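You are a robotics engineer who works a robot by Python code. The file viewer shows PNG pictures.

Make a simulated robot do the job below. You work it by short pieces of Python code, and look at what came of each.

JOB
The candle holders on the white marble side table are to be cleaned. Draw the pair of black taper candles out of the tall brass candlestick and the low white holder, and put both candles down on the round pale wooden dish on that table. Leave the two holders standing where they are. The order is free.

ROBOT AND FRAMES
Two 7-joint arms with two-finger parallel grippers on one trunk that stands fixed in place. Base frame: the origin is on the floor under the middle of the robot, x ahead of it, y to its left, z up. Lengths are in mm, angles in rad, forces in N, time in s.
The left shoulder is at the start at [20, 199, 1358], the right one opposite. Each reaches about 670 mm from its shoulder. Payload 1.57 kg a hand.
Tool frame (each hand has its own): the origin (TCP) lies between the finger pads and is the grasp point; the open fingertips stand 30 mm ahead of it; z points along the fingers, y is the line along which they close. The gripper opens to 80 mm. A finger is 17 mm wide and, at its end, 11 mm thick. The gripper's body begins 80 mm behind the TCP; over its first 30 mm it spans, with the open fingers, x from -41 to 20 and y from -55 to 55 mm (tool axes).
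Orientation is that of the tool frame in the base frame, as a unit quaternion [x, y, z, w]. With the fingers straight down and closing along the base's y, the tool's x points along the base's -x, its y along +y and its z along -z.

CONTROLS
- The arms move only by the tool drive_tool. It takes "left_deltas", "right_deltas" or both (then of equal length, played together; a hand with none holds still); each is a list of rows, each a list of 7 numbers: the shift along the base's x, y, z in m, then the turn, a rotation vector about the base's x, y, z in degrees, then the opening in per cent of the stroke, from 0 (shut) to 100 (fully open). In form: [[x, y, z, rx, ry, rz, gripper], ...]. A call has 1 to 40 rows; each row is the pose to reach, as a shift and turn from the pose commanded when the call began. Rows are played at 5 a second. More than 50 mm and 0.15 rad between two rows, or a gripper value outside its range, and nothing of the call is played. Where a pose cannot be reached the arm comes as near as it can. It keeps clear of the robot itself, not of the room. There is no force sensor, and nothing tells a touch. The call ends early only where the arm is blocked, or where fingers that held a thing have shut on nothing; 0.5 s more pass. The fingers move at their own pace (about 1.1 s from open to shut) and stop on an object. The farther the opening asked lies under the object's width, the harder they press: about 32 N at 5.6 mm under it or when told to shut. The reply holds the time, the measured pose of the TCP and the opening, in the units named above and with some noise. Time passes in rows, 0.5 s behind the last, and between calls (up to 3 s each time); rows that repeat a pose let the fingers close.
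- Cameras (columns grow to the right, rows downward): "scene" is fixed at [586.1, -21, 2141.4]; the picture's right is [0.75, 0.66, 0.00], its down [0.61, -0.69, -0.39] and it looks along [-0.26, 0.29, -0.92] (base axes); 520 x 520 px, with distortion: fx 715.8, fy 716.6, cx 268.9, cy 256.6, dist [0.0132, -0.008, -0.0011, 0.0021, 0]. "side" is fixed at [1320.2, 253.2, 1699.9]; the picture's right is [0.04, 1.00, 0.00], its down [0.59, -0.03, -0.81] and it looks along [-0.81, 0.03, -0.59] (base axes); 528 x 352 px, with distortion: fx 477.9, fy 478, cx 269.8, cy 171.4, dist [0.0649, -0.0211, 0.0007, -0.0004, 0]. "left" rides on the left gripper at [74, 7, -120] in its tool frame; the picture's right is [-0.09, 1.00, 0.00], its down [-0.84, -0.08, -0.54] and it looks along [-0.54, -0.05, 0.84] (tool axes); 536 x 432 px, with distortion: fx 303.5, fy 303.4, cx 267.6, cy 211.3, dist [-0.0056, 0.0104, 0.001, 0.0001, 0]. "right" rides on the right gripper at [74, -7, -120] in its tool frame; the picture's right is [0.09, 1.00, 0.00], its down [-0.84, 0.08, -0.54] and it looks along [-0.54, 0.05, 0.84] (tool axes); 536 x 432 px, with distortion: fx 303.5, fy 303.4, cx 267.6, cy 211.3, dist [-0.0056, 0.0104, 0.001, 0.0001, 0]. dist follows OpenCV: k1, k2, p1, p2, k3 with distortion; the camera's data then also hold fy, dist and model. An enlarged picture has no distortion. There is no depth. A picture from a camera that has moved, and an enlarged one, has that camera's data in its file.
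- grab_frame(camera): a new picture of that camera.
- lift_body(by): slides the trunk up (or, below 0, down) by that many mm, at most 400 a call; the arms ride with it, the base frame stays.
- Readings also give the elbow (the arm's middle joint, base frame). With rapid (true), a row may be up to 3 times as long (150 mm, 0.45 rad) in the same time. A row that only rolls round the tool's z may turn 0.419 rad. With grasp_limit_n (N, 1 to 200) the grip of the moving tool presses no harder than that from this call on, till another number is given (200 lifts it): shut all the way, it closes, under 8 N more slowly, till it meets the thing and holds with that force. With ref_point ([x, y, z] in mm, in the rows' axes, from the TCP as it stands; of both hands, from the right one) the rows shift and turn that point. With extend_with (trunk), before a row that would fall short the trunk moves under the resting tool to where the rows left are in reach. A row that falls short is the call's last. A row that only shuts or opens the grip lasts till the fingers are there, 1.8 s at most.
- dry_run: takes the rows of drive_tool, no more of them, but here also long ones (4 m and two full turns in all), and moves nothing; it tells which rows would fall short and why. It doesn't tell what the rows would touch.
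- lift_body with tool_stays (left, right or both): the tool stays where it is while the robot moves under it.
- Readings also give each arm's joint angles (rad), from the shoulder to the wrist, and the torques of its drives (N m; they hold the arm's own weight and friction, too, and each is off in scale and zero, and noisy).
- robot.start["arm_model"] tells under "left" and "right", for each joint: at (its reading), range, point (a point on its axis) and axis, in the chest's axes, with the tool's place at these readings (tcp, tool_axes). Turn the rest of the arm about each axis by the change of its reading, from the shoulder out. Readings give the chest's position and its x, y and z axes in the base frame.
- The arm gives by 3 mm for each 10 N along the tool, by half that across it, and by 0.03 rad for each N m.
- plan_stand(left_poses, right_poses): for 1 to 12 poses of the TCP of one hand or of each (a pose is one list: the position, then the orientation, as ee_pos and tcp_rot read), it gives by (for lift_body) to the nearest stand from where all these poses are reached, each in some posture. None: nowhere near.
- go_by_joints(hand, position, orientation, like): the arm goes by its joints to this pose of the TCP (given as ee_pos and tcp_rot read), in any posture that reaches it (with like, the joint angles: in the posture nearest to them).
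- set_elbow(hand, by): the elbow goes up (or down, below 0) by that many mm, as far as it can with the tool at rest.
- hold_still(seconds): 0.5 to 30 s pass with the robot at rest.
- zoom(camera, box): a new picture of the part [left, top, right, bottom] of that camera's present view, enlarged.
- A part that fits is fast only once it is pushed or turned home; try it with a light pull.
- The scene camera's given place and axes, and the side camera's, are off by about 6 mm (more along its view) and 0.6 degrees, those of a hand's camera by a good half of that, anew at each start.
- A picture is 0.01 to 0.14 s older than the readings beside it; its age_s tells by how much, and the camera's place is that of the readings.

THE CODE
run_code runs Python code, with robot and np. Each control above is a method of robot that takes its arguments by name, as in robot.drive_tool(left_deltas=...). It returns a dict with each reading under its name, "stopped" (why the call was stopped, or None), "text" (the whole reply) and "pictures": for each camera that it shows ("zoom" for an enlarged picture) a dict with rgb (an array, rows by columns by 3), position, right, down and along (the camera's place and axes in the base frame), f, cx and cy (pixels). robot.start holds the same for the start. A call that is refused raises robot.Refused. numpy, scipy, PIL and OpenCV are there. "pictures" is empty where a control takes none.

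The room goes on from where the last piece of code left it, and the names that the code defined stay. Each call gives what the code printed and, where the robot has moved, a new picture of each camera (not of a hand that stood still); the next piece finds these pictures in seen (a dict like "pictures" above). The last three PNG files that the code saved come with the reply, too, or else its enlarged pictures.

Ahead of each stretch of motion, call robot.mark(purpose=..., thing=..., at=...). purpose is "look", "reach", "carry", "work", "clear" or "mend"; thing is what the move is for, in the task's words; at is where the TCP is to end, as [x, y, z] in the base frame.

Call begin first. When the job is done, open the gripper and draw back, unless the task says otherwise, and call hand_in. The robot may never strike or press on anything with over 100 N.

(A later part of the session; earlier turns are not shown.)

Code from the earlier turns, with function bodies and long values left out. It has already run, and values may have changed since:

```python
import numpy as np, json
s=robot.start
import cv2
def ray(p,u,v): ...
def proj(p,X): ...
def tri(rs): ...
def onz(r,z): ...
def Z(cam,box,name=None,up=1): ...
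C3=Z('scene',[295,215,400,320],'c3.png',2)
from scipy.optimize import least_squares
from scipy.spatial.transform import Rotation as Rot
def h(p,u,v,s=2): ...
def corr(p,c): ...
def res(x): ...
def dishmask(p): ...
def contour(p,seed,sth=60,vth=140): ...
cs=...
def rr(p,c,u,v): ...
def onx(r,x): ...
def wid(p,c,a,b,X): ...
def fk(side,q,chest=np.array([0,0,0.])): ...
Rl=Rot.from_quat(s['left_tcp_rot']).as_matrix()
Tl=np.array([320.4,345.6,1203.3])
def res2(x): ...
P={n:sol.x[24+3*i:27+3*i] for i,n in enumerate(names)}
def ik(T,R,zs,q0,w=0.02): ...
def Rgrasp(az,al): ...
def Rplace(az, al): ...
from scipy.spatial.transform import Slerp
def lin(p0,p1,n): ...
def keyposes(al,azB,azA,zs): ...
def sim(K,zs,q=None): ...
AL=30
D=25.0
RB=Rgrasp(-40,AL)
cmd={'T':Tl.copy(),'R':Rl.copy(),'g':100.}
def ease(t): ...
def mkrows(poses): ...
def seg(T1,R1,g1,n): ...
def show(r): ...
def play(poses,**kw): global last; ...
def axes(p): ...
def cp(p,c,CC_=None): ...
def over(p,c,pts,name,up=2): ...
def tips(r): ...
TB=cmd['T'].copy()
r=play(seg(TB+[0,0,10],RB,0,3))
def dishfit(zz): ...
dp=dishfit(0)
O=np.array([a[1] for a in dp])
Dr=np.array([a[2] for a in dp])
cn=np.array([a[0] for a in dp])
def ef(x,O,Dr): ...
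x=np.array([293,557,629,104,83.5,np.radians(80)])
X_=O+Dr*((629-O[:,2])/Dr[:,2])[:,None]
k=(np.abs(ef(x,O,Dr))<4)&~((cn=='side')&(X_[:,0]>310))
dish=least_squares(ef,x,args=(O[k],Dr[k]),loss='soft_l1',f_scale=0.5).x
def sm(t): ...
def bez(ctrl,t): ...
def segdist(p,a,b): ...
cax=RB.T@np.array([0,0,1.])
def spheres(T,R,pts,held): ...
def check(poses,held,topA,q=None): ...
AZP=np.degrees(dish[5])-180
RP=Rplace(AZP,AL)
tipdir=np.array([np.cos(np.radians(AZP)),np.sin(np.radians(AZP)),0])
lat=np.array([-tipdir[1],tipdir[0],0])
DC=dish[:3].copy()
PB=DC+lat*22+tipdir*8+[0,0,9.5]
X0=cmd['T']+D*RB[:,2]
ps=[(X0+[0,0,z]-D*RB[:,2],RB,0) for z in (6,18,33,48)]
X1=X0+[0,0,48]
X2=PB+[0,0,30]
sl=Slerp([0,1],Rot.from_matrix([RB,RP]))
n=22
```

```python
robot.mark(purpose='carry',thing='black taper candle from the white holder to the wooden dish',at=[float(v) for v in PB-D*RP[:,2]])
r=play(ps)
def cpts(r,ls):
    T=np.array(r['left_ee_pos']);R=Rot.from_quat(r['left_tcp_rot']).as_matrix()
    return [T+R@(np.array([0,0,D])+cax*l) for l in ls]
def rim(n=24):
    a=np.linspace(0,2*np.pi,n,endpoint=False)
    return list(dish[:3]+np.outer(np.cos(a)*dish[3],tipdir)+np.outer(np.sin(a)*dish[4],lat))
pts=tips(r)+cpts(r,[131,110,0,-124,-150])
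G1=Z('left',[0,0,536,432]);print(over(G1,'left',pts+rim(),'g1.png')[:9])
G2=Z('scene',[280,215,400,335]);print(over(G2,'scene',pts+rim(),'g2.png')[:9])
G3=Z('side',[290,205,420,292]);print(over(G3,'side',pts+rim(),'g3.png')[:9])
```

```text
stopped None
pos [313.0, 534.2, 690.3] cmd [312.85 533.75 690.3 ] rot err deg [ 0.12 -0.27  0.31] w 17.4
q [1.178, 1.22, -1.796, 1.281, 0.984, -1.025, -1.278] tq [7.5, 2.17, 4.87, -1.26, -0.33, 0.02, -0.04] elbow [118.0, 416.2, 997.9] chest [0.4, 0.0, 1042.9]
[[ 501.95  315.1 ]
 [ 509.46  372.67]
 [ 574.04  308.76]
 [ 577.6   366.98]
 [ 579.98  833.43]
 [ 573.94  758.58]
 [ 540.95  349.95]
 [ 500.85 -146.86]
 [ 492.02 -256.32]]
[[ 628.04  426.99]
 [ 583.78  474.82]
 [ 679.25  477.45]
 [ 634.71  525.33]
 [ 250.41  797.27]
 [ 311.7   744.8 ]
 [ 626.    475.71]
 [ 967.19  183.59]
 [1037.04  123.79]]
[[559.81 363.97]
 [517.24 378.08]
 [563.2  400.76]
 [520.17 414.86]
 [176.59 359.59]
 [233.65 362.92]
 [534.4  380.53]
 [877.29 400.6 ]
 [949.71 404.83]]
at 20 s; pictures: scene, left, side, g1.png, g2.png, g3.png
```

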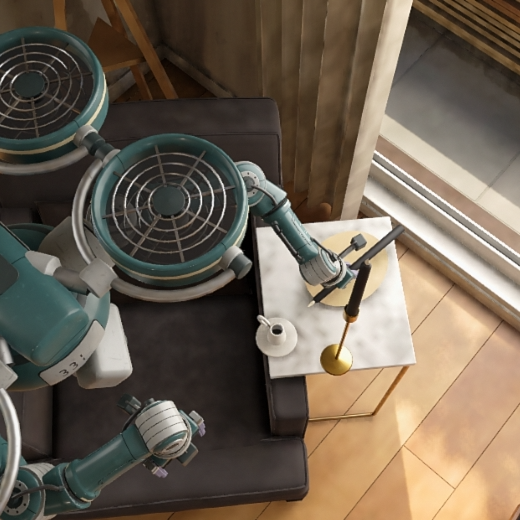

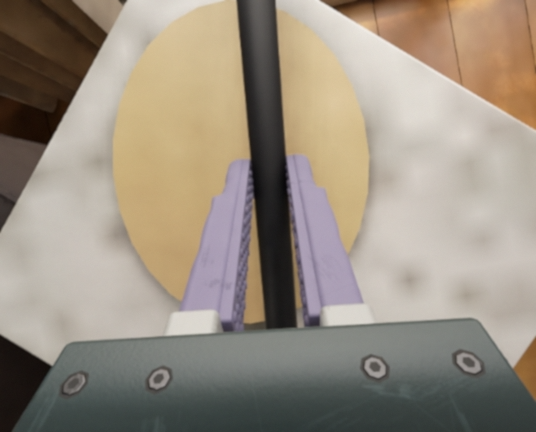

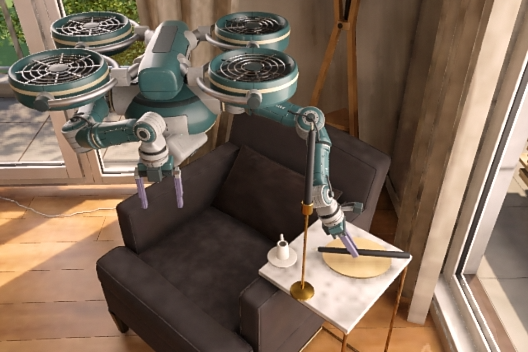

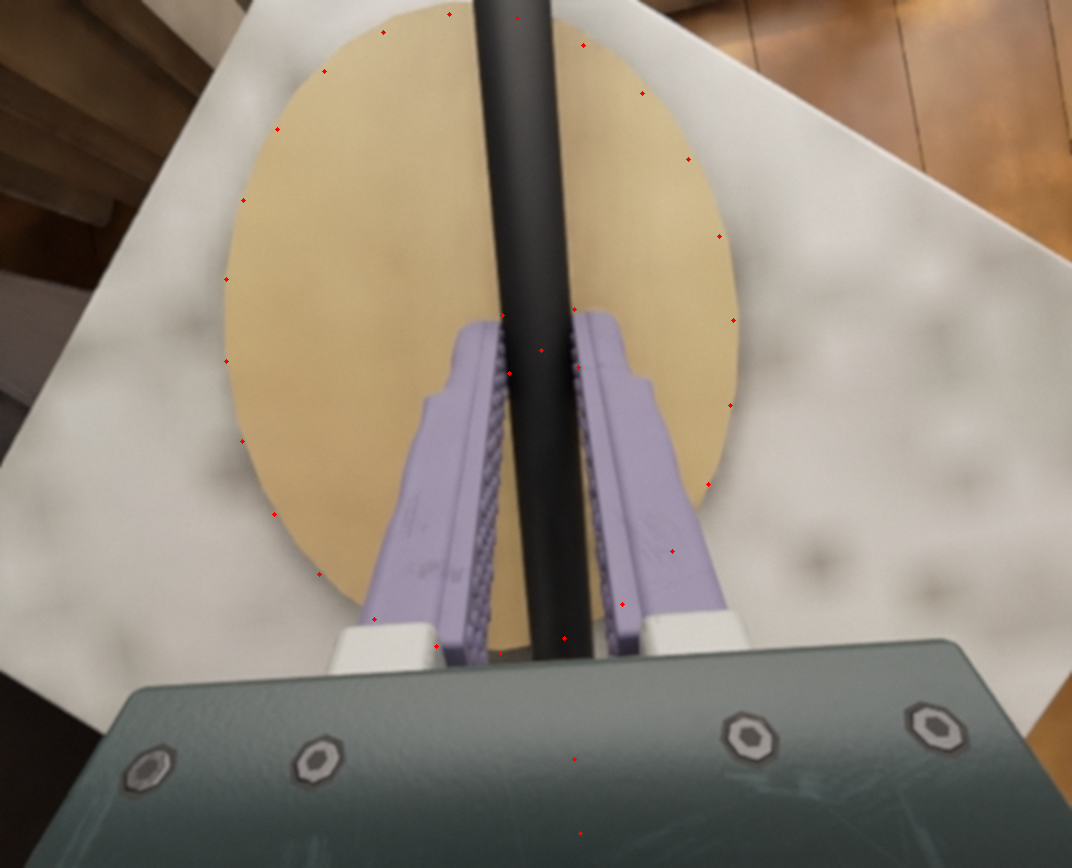

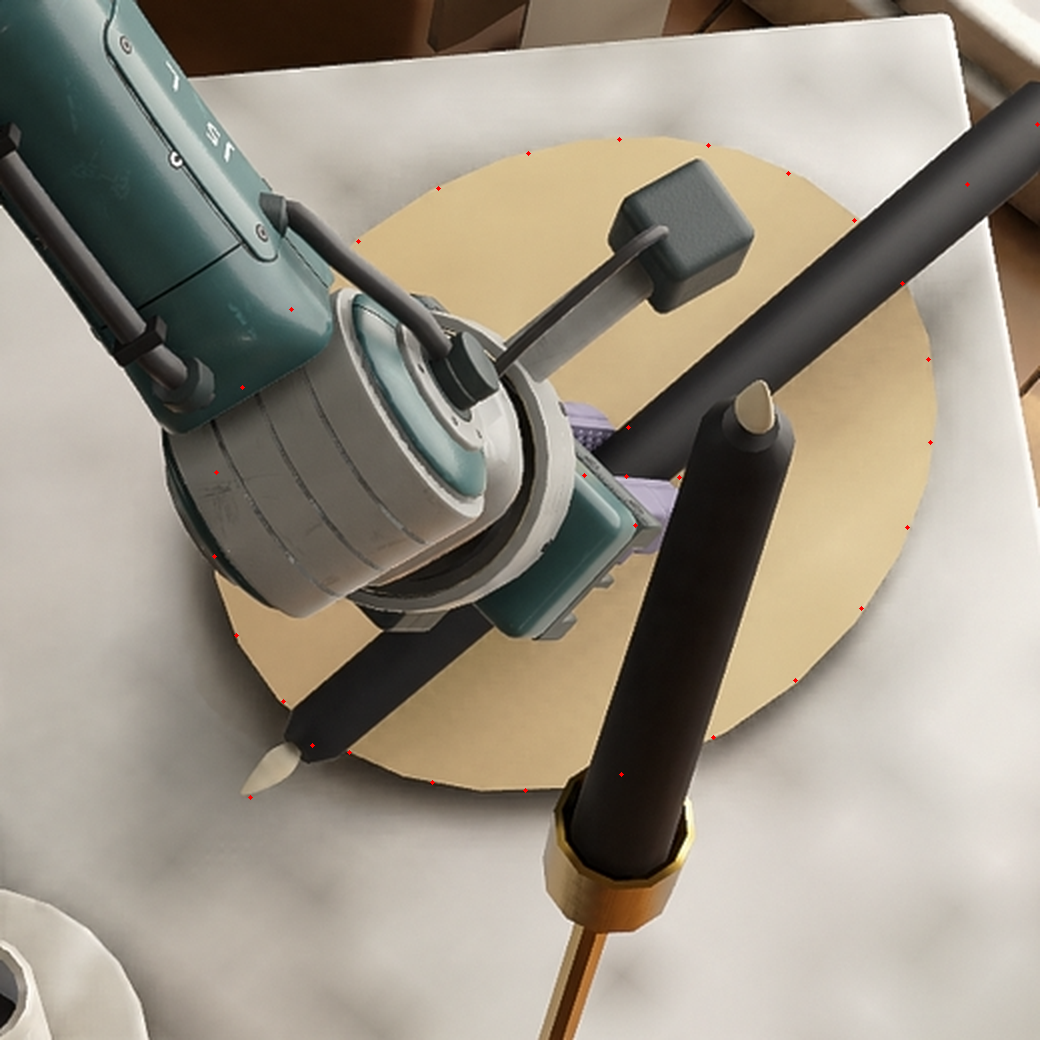

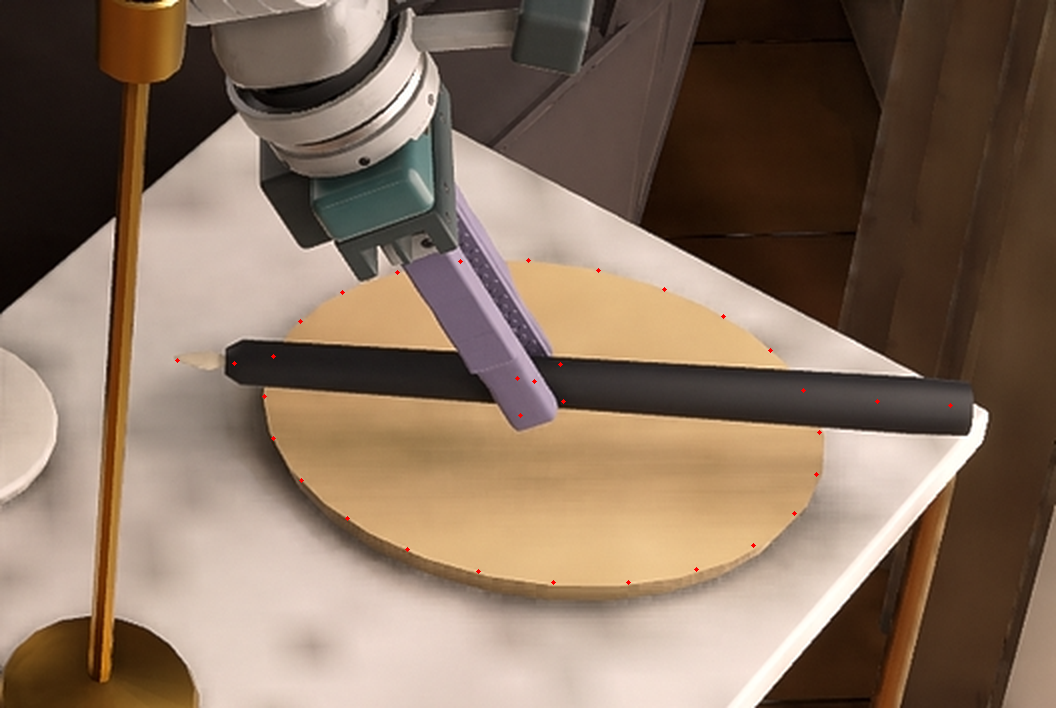

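```python
pl0=cp(s['pictures']['left'],'left')
mountP=Rl.T@(pl0['position']-Tl); mountA=Rl.T@axes(pl0)
print(mountP)
def handcam(p,T,R):
    q=dict(p); q['position']=T+R@mountP; A=R@mountA
    q['right'],q['down'],q['along']=A[:,0],A[:,1],A[:,2]; return q
def edgepts(p,q,z0,n=72):
    # sub-pixel rim points by saturation along radial lines
    hsv=cv2.cvtColor(cv2.GaussianBlur(p['rgb'],(3,3),0),cv2.COLOR_RGB2LAB).astype(np.float32)
    from scipy.ndimage import map_coordinates
    out=[]
    for a in np.linspace(0,2*np.pi,n,endpoint=False):
        v=np.cos(a)*dish[3]*tipdir+np.sin(a)*dish[4]*lat
        ks=np.linspace(0.9,1.1,81); uv=proj(q,[np.array([dish[0],dish[1],z0])+k*v for k in ks])
        if uv.min()<1 or uv[:,0].max()>hsv.shape[1]-2 or uv[:,1].max()>hsv.shape[0]-2: continue
        b=map_coordinates(hsv[...,2],[uv[:,1],uv[:,0]],order=1)-128; L=map_coordinates(hsv[...,0],[uv[:,1],uv[:,0]],order=1)
        bi,bo=b[:12].mean(),b[-12:].mean()
        if bi<20 or not(0<bo<10) or L[-12:].mean()<120 or b[:12].std()>2.5: continue
        j=np.argmax(b<(bi+bo)/2); out.append(uv[j])
    return np.array(out)
Tm=(np.array(r['left_ee_pos'])+cmd['T'])/2
hq=handcam(G1,Tm,RP); eh=edgepts(G1,hq,629)
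sq=cp(C3,'scene'); es=edgepts(C3,sq,629)
print(len(eh),len(es))
rs=[ray(hq,*u) for u in eh]+[ray(sq,*u) for u in es]
O2=np.array([a[0] for a in rs]);D2=np.array([a[1] for a in rs])
so=least_squares(ef,dish,args=(O2,D2),loss='soft_l1',f_scale=0.5); print('joint',so.x,np.std(so.fun))
def ef2(x):
    Oo=O2.copy(); Oo[:len(eh),:2]+=x[6:8]; return ef(x[:6],Oo,D2)
so=least_squares(ef2,np.r_[dish,0,0],loss='soft_l1',f_scale=0.5); print('scale only',so.x,np.std(so.fun))
print('tips',(proj(hq,[Tm+RP@[8.5,y,30] for y in(-9.7,9.7)])+.5)*2-.5)
G2=Z('scene',[295,205,415,325],'g2.png',2)
G3=Z('side',[312,220,418,290],'g3.png',2)
```

```text
[  70.09    5.41 -117.31]
47 61
joint [294.03 557.92 628.95 104.66  83.93   1.44] 0.8339039074816618
scale only [293.83 557.27 629.42 104.64  83.79   1.44  -0.98  -2.56] 0.19398261538319023
tips [[499.15 319.84]
 [573.88 313.35]]
at 20 s; pictures: g2.png, g3.png
```

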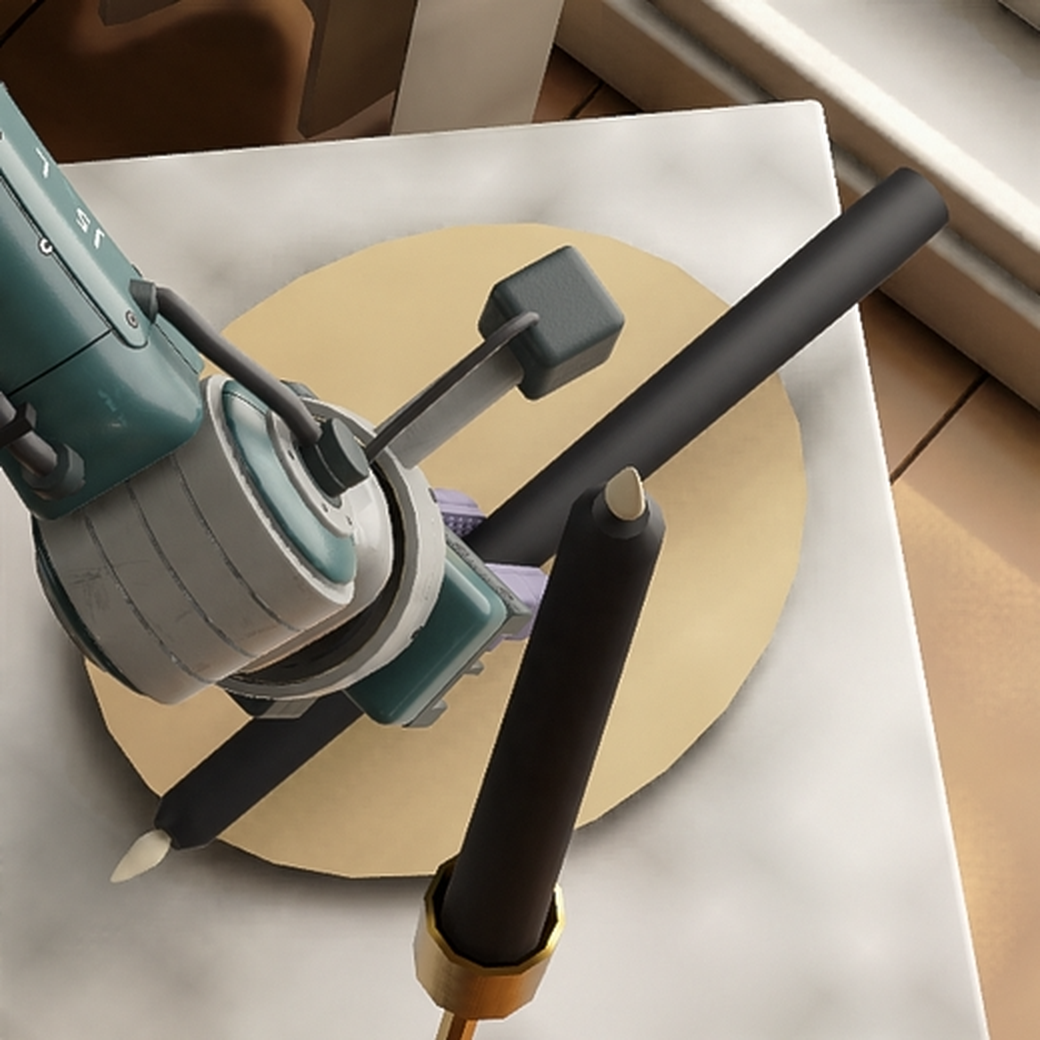

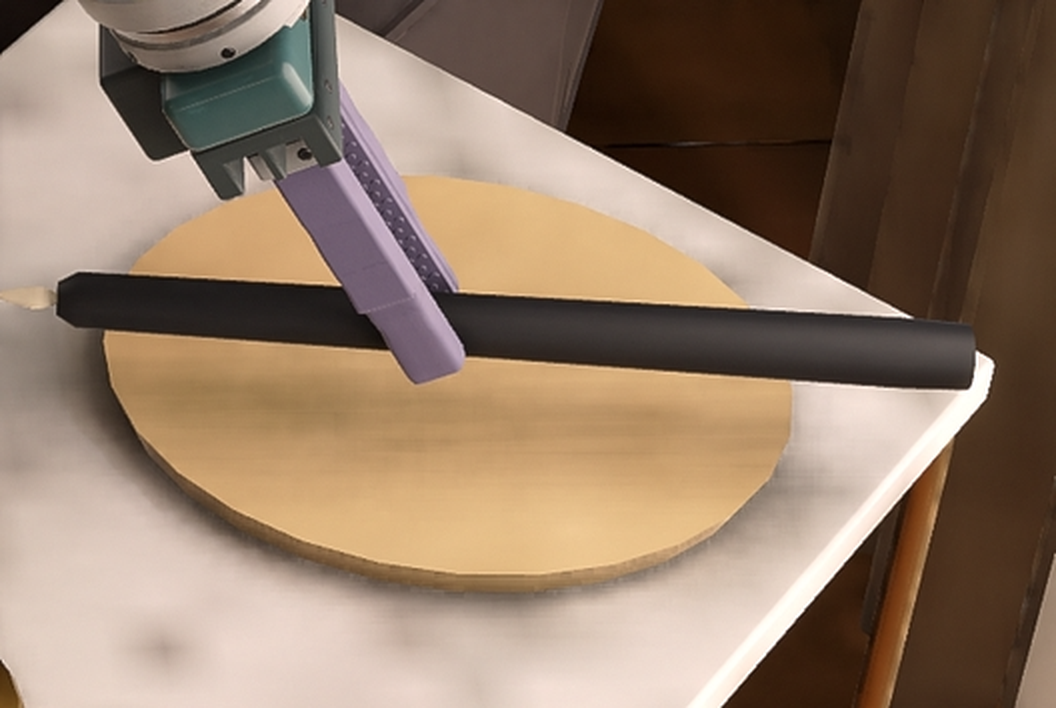

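```python
e1=tri([rr(G2,'scene',163,838),rr(G3,'side',57,299)]); e2=tri([rr(G2,'scene',928,192),rr(G3,'side',974,356)])
print(e1,e2); v=e1[0]-e2[0]; print(np.linalg.norm(v),np.degrees(np.arcsin(v[2]/np.linalg.norm(v))),np.degrees(np.arctan2(v[1],v[0])),AZP)
print(wid(G2,'scene',(906,167),(949,217),e2[0]),wid(G2,'scene',(162,800),(207,845),e1[0]))
print(cmd['T']+D*RP[:,2])
```

```text
(array([298.49, 434.47, 665.95]), [0.4568146940482299, 0.4568146940481022]) (array([333.2 , 704.07, 667.88]), [0.11625275358081708, 0.11625275358088191])
271.8319967146589 -0.40821130622953317 -97.33727889818205 -97.17510590273582
17.33307421962483 16.030947075561958
[314.41 546.15 668.65]
at 20 s; pictures: none, as the robot has not moved
```

```python
T0=cmd['T'].copy(); T1=T0+tipdir*16+[0,0,-29.3]
robot.mark(purpose='carry',thing='black taper candle from the white holder to the wooden dish',at=[float(v) for v in T1])
ps=[(T0+tipdir*a+[0,0,-b],RP,0) for a,b in ((3,3),(9,10),(14,18),(16,24),(16,27.5),(16,29.3))]
r=play(ps)
G3=Z('side',[300,220,410,293],'g1.png',2)
G1=Z('left',[0,0,536,432],'g2.png',2)
```

```text
stopped None
pos [311.2, 518.5, 661.4] cmd [310.85 517.87 661.  ] rot err deg [-0.05 -0.23  0.23] w 17.4
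q [1.105, 1.152, -1.808, 1.253, 0.948, -0.983, -1.183] tq [7.97, 3.58, 4.47, -1.21, -0.36, -0.02, -0.05] elbow [128.0, 404.8, 985.1] chest [0.4, 0.1, 1042.9]
at 21 s; pictures: scene, left, side, g1.png, g2.png
```

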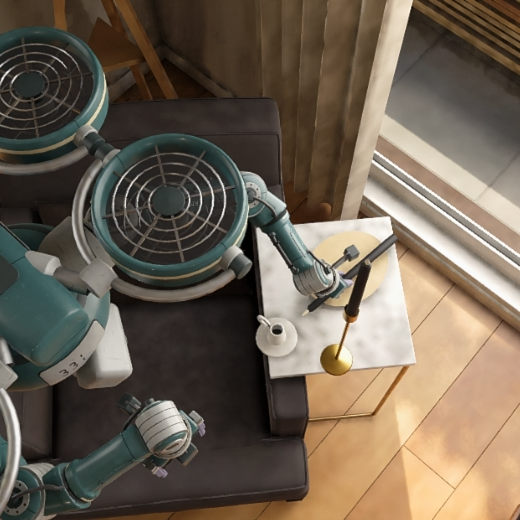

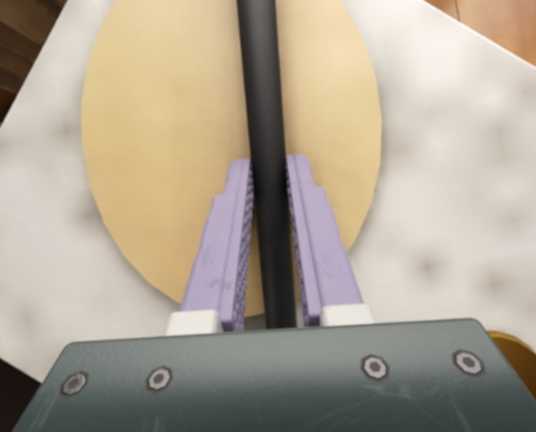

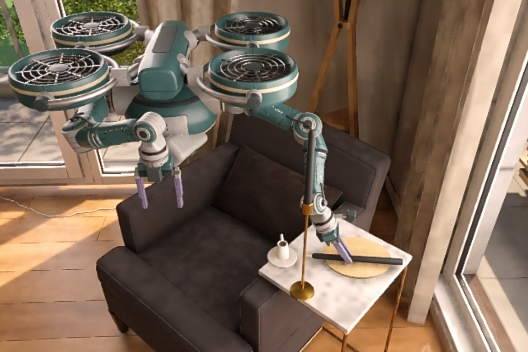

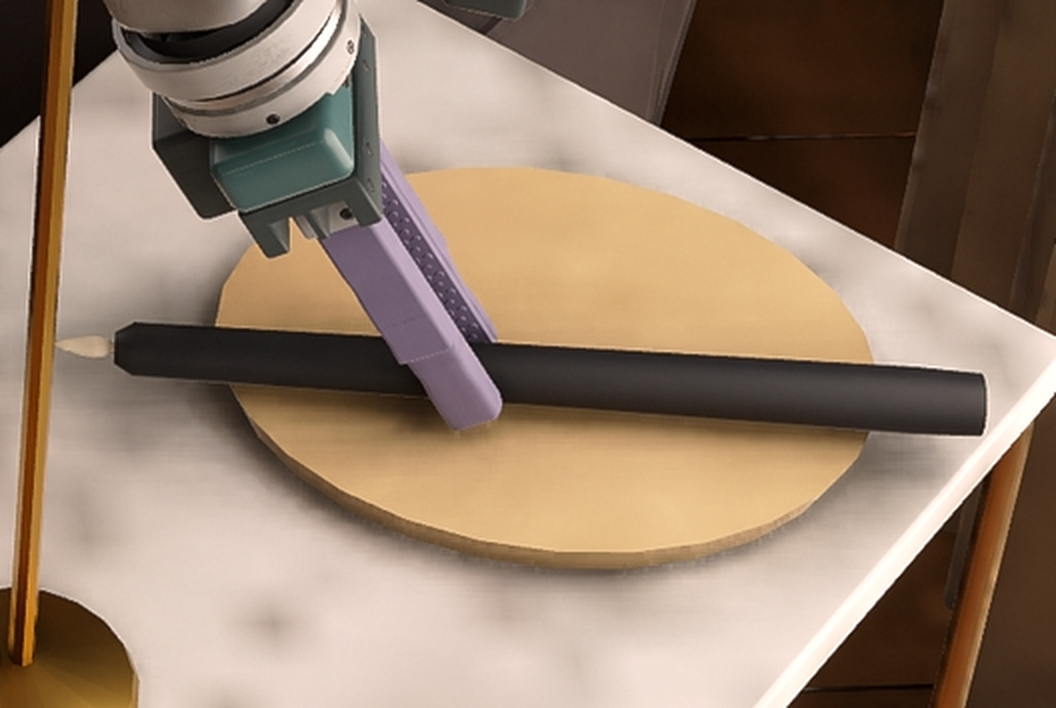

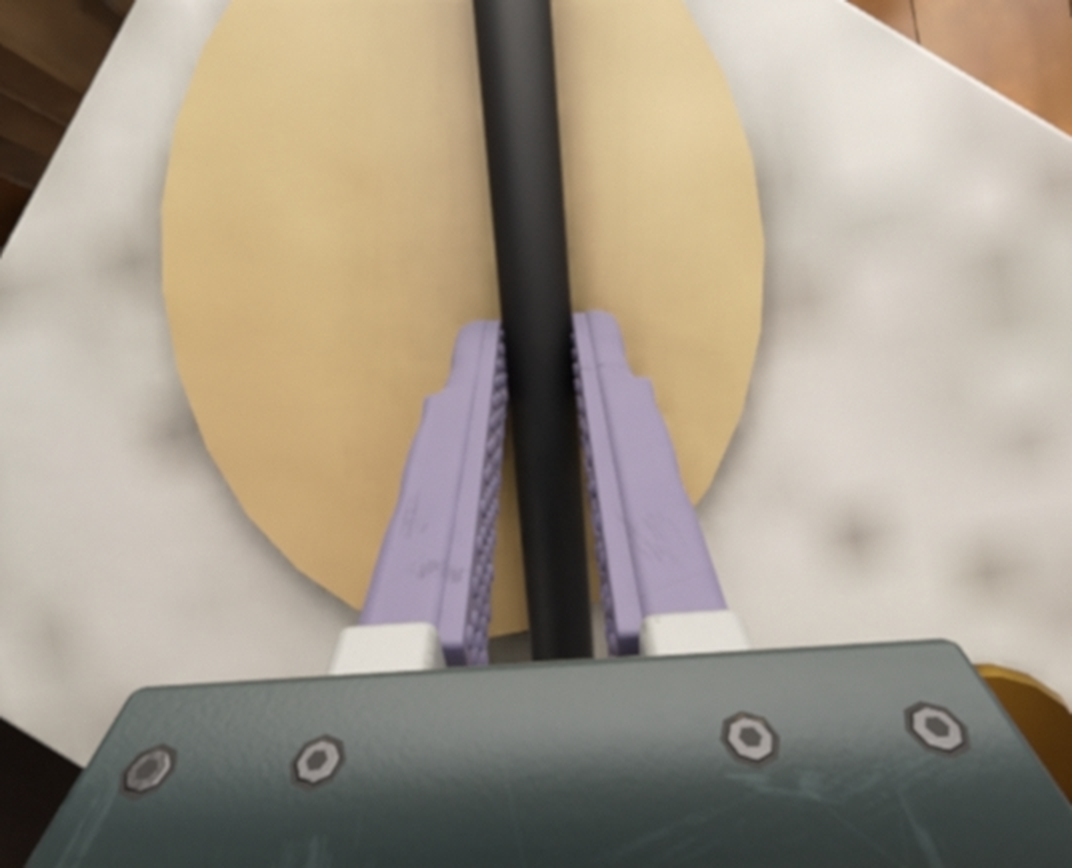

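```python
robot.mark(purpose='clear',thing='first candle on the wooden dish',at=[float(v) for v in cmd['T']])
G3a=G3
r=play([(cmd['T'],RP,33)])
G3=Z('side',[300,220,410,293],'g1.png',2)
G1=Z('left',[130,60,450,340],'g2.png',2)
```

```text
stopped None
pos [311.1, 518.6, 661.4] cmd [310.85 517.87 661.  ] rot err deg [-0.05 -0.23  0.23] w 26.5
q [1.105, 1.154, -1.808, 1.253, 0.948, -0.983, -1.183] tq [8.08, 3.01, 4.14, -0.98, -0.37, -0.06, 0.0] elbow [128.0, 404.8, 985.1] chest [0.4, 0.1, 1042.9]
at 22 s; pictures: scene, left, side, g1.png, g2.png
```

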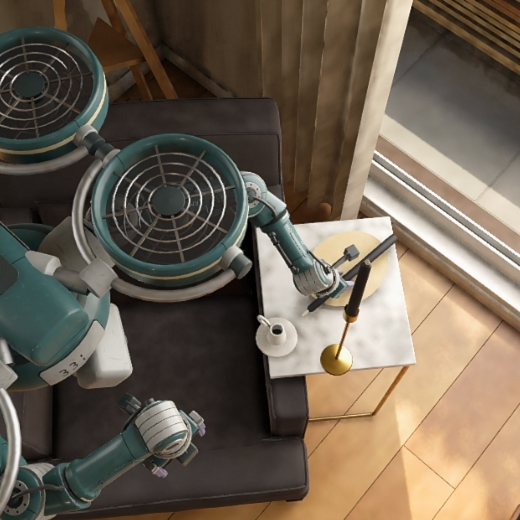

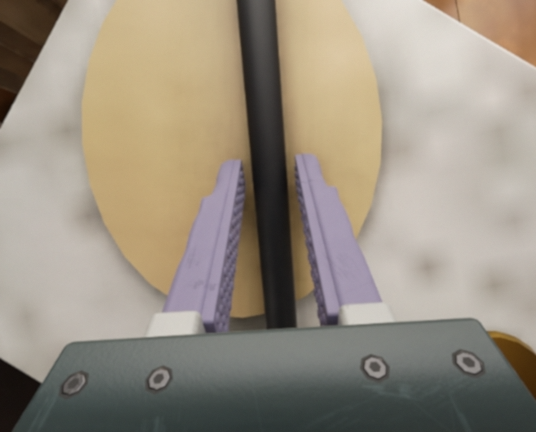

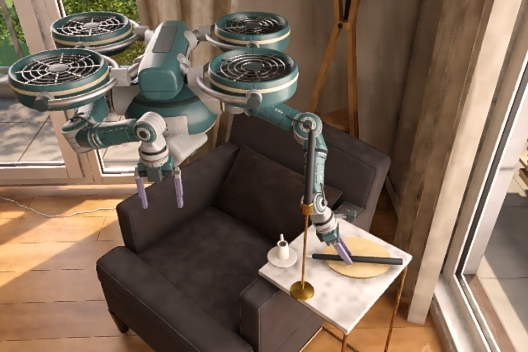

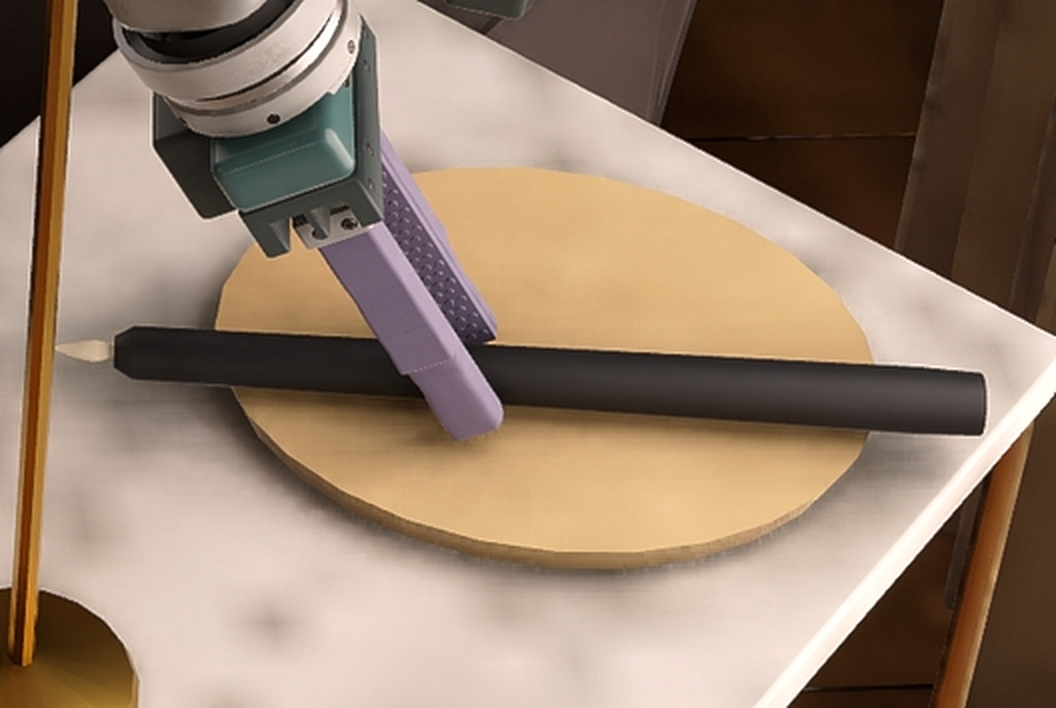

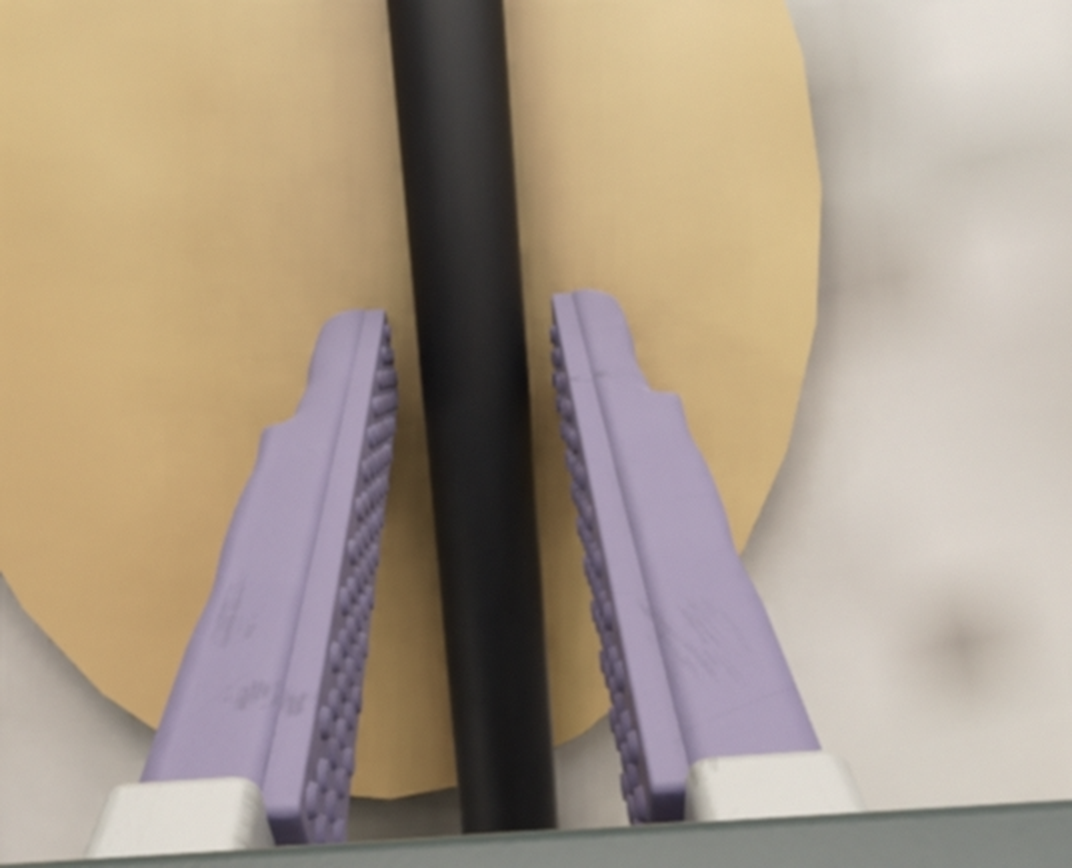

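```python
XA=np.array([413.4,380.1,1032.]); RA=Rgrasp(-36,AL)
preA=XA-(D+45)*RA[:,2]
T0=cmd['T'].copy()
ps=[(T0+[0,0,6],RP,33),(T0+[0,0,20],RP,33)]
T1=T0+[0,0,20]; sl=Slerp([0,1],Rot.from_matrix([RP,RA])); n=21
for i in range(1,n+1):
    t=i/n; e=0.5*(1-(1-t)**2)+0.5*ease(t)
    T=bez([T1,T1+[0,0,130],preA+[-45,50,-90],preA+[-25,18,5],preA],e); R=sl(sm(t)).as_matrix()
    ps.append((T,R,33+27*sm((t-0.05)/0.4)))
check(ps,None,1175)
print(robot.dry_run(left_deltas=mkrows(ps+[(XA-D*RA[:,2],RA,50),(XA-D*RA[:,2]+[0,0,50],RA,50)]))['text'])
```

```text
0 [311. 518. 667.] step 6 0.000 [ 1.12  1.17 -1.8   1.28  0.95 -1.   -1.19] e0.0 A 48 body B 101 body fan 81 fore low 636
1 [311. 518. 681.] step 14 0.000 [ 1.16  1.21 -1.79  1.34  0.95 -1.05 -1.21] e0.0 A 48 body B 108 body fan 75 fore low 650
2 [311. 517. 707.] step 26 0.012 [ 1.22  1.27 -1.77  1.42  0.97 -1.12 -1.24] e0.0 A 48 body B 123 body fan 66 fore low 676
3 [311. 515. 736.] step 29 0.035 [ 1.29  1.34 -1.73  1.5   1.01 -1.2  -1.29] e0.0 A 48 body B 143 body fan 59 fore low 704
4 [312. 511. 767.] step 31 0.055 [ 1.36  1.39 -1.67  1.55  1.07 -1.29 -1.34] e0.0 A 49 body B 167 body fan 53 fore low 734
5 [313. 506. 799.] step 33 0.073 [ 1.43  1.44 -1.61  1.58  1.15 -1.38 -1.38] e0.0 A 50 body B 186 finger fan 49 fore low 765
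6 [315. 500. 833.] step 34 0.088 [ 1.51  1.46 -1.55  1.58  1.24 -1.48 -1.41] e0.0 A 52 body B 196 finger fan 41 fore low 797
7 [317. 492. 866.] step 35 0.101 [ 1.59  1.47 -1.48  1.55  1.32 -1.58 -1.43] e0.0 A 55 body B 209 finger fan 30 fore low 830
8 [320. 484. 900.] step 34 0.112 [ 1.66  1.45 -1.41  1.49  1.4  -1.67 -1.42] e0.0 A 59 body B 226 finger fan 20 fore low 862
9 [323. 475. 931.] step 33 0.120 [ 1.73  1.42 -1.35  1.41  1.47 -1.76 -1.4 ] e0.0 A 61 body B 244 finger fan 14 fore low 893
10 [326. 467. 960.] step 31 0.126 [ 1.8   1.39 -1.3   1.32  1.53 -1.83 -1.36] e0.0 A 65 body B 264 finger fan 8 fore low 921
11 [330. 458. 986.] step 28 0.130 [ 1.85  1.35 -1.26  1.23  1.58 -1.88 -1.31] e0.0 A 68 body B 283 finger fan 5 fore low 948
12 [ 334.  450. 1008.] step 24 0.131 [ 1.9   1.32 -1.22  1.16  1.63 -1.9  -1.25] e0.0 A 64 finger B 301 finger fan 4 fore low 971
13 [ 339.  443. 1027.] step 20 0.130 [ 1.92  1.31 -1.19  1.1   1.68 -1.91 -1.18] e0.0 A 56 finger B 318 finger fan 3 fore low 990
14 [ 343.  437. 1041.] step 16 0.126 [ 1.93  1.31 -1.16  1.07  1.74 -1.88 -1.1 ] e0.0 A 48 finger B 332 finger fan 3 fore low 1006
15 [ 347.  432. 1052.] step 13 0.120 [ 1.92  1.33 -1.14  1.06  1.81 -1.84 -1.02] e0.0 A 42 finger B 343 finger fan 6 fore low 1018
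16 [ 351.  427. 1059.] step 9 0.112 [ 1.9   1.36 -1.13  1.09  1.88 -1.78 -0.95] e0.0 A 36 finger B 352 finger fan 12 fore low 1026
17 [ 355.  423. 1064.] step 7 0.101 [ 1.87  1.4  -1.13  1.12  1.96 -1.7  -0.89] e0.0 A 31 finger B 359 finger fan 17 fore low 1021
18 [ 358.  420. 1066.] step 5 0.088 [ 1.84  1.45 -1.13  1.17  2.03 -1.62 -0.84] e0.0 A 28 finger B 364 finger fan 22 fore low 1016
19 [ 361.  418. 1067.] step 3 0.073 [ 1.81  1.49 -1.15  1.21  2.09 -1.54 -0.81] e0.0 A 25 finger B 367 finger fan 26 fore low 1012
20 [ 363.  417. 1067.] step 2 0.055 [ 1.79  1.52 -1.16  1.25  2.14 -1.48 -0.78] e0.0 A 23 finger B 369 fore fan 29 fore low 1009
21 [ 364.  416. 1067.] step 1 0.035 [ 1.77  1.54 -1.17  1.27  2.17 -1.43 -0.77] e0.0 A 22 finger B 370 fore fan 31 fore low 1008
22 [ 364.  416. 1067.] step 0 0.012 [ 1.77  1.55 -1.17  1.28  2.18 -1.42 -0.77] e0.0 A 21 finger B 370 fore fan 31 fore low 1007
left hand would fall short: row 13, 14, 15 (row 13: the arm would meet the robot's body; short by 10.0 mm and 0.052 rad; another posture of the arm reaches the last pose; with extend_with the robot looks for a place from which the rows are in reach)
at 22 s; pictures: scene, side
```

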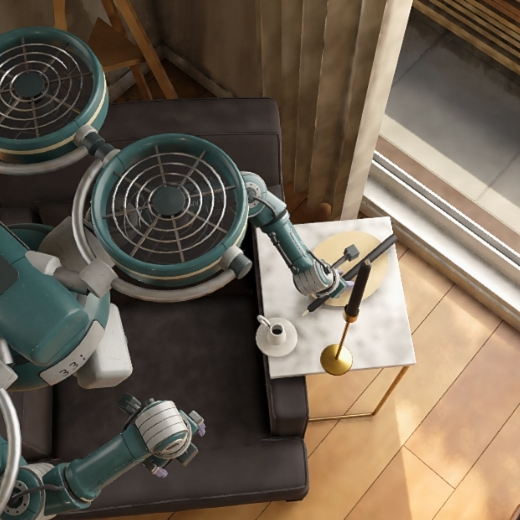

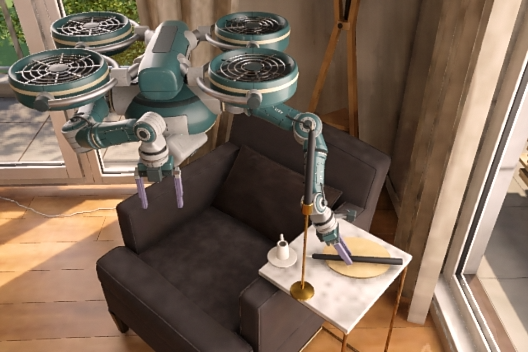

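```python
XA=np.array([413.4,380.1,1028.]); RA=Rgrasp(-40,AL)
preA=XA-(D+40)*RA[:,2]
ps=[(T0+[0,0,6],RP,33),(T0+[0,0,19],RP,33)]
T1=T0+[0,0,19]; sl=Slerp([0,1],Rot.from_matrix([RP,RA])); n=23
for i in range(1,n+1):
    t=i/n; e=0.35*(1-(1-t)**2)+0.65*ease(t)
    T=bez([T1,T1+[0,0,120],preA+[-50,75,-170],preA+[-30,25,-20],preA],e)
    u=np.clip(t/0.86,0,1); a=0.2
    w=(u*u/(2*a) if u<a else (u-a/2 if u<1-a else 1-a-(1-u)**2/(2*a)))/(1-a)
    R=sl(min(w,1)).as_matrix()
    ps.append((T,R,33+27*sm((t-0.05)/0.4)))
ext=[(XA-D*RA[:,2],RA,50),(XA-D*RA[:,2]+[0,0,48],RA,50)]
check(ps+ext,None,1175)
print(robot.dry_run(left_deltas=mkrows(ps+ext))['text'])
```

```text
0 [311. 518. 667.] step 6 0.000 [ 1.12  1.17 -1.8   1.28  0.95 -1.   -1.19] e0.0 A 48 body B 101 body fan 81 fore low 636
1 [311. 518. 680.] step 13 0.000 [ 1.16  1.21 -1.79  1.33  0.95 -1.04 -1.21] e0.0 A 48 body B 107 body fan 76 fore low 649
2 [311. 518. 696.] step 16 0.014 [ 1.19  1.25 -1.78  1.38  0.97 -1.09 -1.23] e0.0 A 48 body B 117 body fan 70 fore low 664
3 [311. 517. 713.] step 17 0.043 [ 1.24  1.3  -1.75  1.42  1.01 -1.12 -1.27] e0.0 A 51 body B 129 body fan 64 fore low 681
4 [312. 516. 732.] step 19 0.072 [ 1.28  1.35 -1.71  1.45  1.09 -1.15 -1.32] e0.0 A 54 body B 145 body fan 59 fore low 699
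5 [312. 514. 753.] step 21 0.101 [ 1.33  1.4  -1.67  1.45  1.2  -1.18 -1.39] e0.0 A 61 body B 165 body fan 55 fore low 718
6 [313. 511. 775.] step 22 0.114 [ 1.38  1.44 -1.62  1.44  1.32 -1.23 -1.44] e0.0 A 69 body B 175 finger fan 52 fore low 739
7 [315. 507. 799.] step 24 0.114 [ 1.43  1.47 -1.57  1.41  1.43 -1.28 -1.49] e0.0 A 78 body B 178 finger fan 49 fore low 761
8 [317. 503. 823.] step 25 0.114 [ 1.48  1.49 -1.52  1.37  1.52 -1.35 -1.51] e0.0 A 85 body B 185 finger fan 47 fore low 785
9 [319. 497. 849.] step 26 0.114 [ 1.53  1.5  -1.47  1.32  1.6  -1.43 -1.52] e0.0 A 90 body B 194 finger fan 45 fore low 811
10 [322. 490. 875.] step 27 0.114 [ 1.58  1.5  -1.42  1.27  1.68 -1.5  -1.5 ] e0.0 A 94 body B 206 finger fan 41 fore low 837
11 [325. 483. 902.] step 28 0.114 [ 1.63  1.49 -1.38  1.22  1.74 -1.57 -1.47] e0.0 A 96 finger B 221 finger fan 37 fore low 864
12 [329. 475. 927.] step 27 0.114 [ 1.68  1.47 -1.34  1.16  1.79 -1.63 -1.42] e0.0 A 87 finger B 238 finger fan 34 fore low 890
13 [333. 467. 952.] step 26 0.114 [ 1.72  1.46 -1.3   1.11  1.84 -1.68 -1.36] e0.0 A 78 finger B 257 finger fan 32 fore low 916
14 [338. 458. 975.] step 25 0.114 [ 1.76  1.44 -1.27  1.08  1.9  -1.7  -1.29] e0.0 A 68 finger B 276 finger fan 29 fore low 941
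15 [342. 451. 996.] step 22 0.114 [ 1.78  1.44 -1.24  1.06  1.95 -1.7  -1.21] e0.0 A 59 finger B 295 finger fan 28 fore low 963
16 [ 347.  443. 1013.] step 20 0.114 [ 1.79  1.45 -1.22  1.06  2.02 -1.68 -1.13] e0.0 A 51 finger B 312 finger fan 28 fore low 983
17 [ 352.  437. 1028.] step 17 0.113 [ 1.78  1.47 -1.21  1.08  2.1  -1.63 -1.05] e0.0 A 43 finger B 328 finger fan 31 fore low 1000
18 [ 356.  431. 1039.] step 13 0.094 [ 1.77  1.49 -1.21  1.11  2.16 -1.57 -0.99] e0.0 A 36 finger B 341 finger fan 33 fore low 1009
19 [ 360.  426. 1048.] step 10 0.066 [ 1.77  1.51 -1.21  1.13  2.21 -1.52 -0.95] e0.0 A 30 finger B 351 finger fan 34 fore low 1008
20 [ 364.  423. 1053.] step 8 0.037 [ 1.77  1.51 -1.21  1.15  2.23 -1.49 -0.91] e0.0 A 25 finger B 358 finger fan 34 fore low 1008
21 [ 366.  420. 1057.] step 5 0.009 [ 1.77  1.5  -1.21  1.16  2.23 -1.48 -0.9 ] e0.0 A 22 finger B 362 finger fan 32 fore low 1009
22 [ 369.  418. 1059.] step 4 0.000 [ 1.77  1.49 -1.2   1.15  2.22 -1.48 -0.89] e0.0 A 19 finger B 365 finger fan 31 fore low 1009
23 [ 370.  417. 1060.] step 2 0.000 [ 1.78  1.49 -1.2   1.15  2.22 -1.48 -0.88] e0.0 A 18 finger B 366 fore fan 30 fore low 1010
24 [ 370.  416. 1060.] step 1 0.000 [ 1.78  1.49 -1.2   1.15  2.21 -1.48 -0.88] e0.0 A 17 finger B 366 fore fan 30 fore low 1010
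25 [ 397.  394. 1040.] step 40 0.000 [ 1.71  1.46 -1.25  1.23  2.24 -1.33 -0.87] e0.0 A -2 finger B 348 cam fan 26 fore low 1006
26 [ 397.  394. 1088.] step 48 0.000 [ 1.87  1.35 -1.2   1.09  2.13 -1.49 -0.78] e0.0 A -2 finger B 365 fore fan 11 fore low 1023
every row is in reach
at 22 s; pictures: scene, side
```

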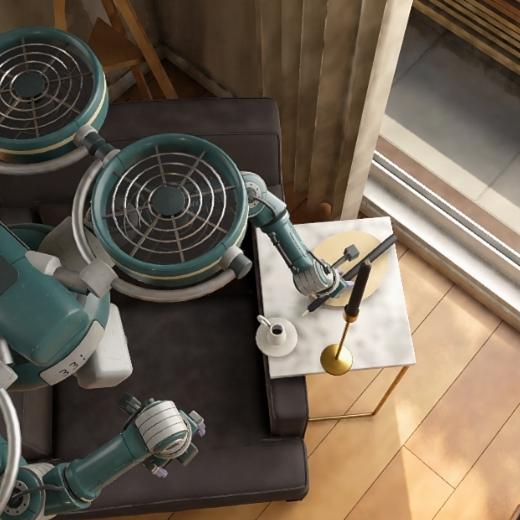

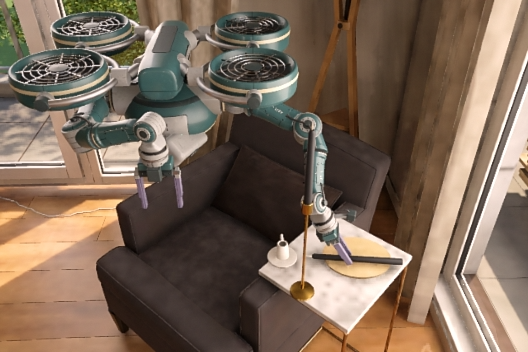

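```python
robot.mark(purpose='reach',thing='black taper candle in the tall brass candlestick',at=[float(v) for v in XA-D*RA[:,2]])
r=play(ps[:-2]+ps[-1:])
pts=tips(r)+[P['tipA'],P['topA'],P['sockA'],XA]
G1=Z('left',[130,60,450,340]);print(over(G1,'left',pts,'g1.png'))
Tm=(np.array(r['left_ee_pos'])+cmd['T'])/2
print((proj(handcam(G1,Tm,RA),[Tm+RA@[8.5,y,30] for y in(-25,25)]+pts[4:])+.5)*2-.5)
G2=Z('scene',[295,215,405,330]);print(over(G2,'scene',pts,'g2.png'))
G3=Z('side',[235,115,385,220]);print(over(G3,'side',pts,'g3.png'))
```

```text
stopped None
pos [371.5, 414.6, 1060.3] cmd [ 370.28  416.28 1060.5 ] rot err deg [ 0.22 -0.15 -0.23] w 48.5
q [1.644, 1.482, -1.059, 1.155, 2.199, -1.482, -0.881] tq [6.47, -1.61, 5.63, -0.22, 0.82, 0.41, -0.05] elbow [62.4, 435.4, 1059.2] chest [0.5, 0.1, 1042.9]
[[ 312.36  309.02]
 [ 329.01  396.41]
 [ 605.38  284.65]
 [ 606.11  374.58]
 [ 521.16  968.04]
 [ 516.33  876.63]
 [ 430.37 -145.15]
 [ 465.21  268.58]]
[[ 320.83  314.24]
 [ 618.27  288.41]
 [ 528.15  975.42]
 [ 523.43  883.54]
 [ 438.6  -143.5 ]
 [ 472.99  272.39]]
[[420.12 549.19]
 [435.07 562.23]
 [687.67 512.5 ]
 [706.44 524.99]
 [681.52 397.23]
 [670.49 444.89]
 [538.41 860.55]
 [585.19 713.94]]
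[[517.76 320.66]
 [506.04 297.49]
 [634.54 370.19]
 [624.02 347.12]
 [546.25  48.2 ]
 [544.05 100.91]
 [512.57 589.72]
 [524.01 410.8 ]]
at 27 s; pictures: scene, left, side, g1.png, g2.png, g3.png
```

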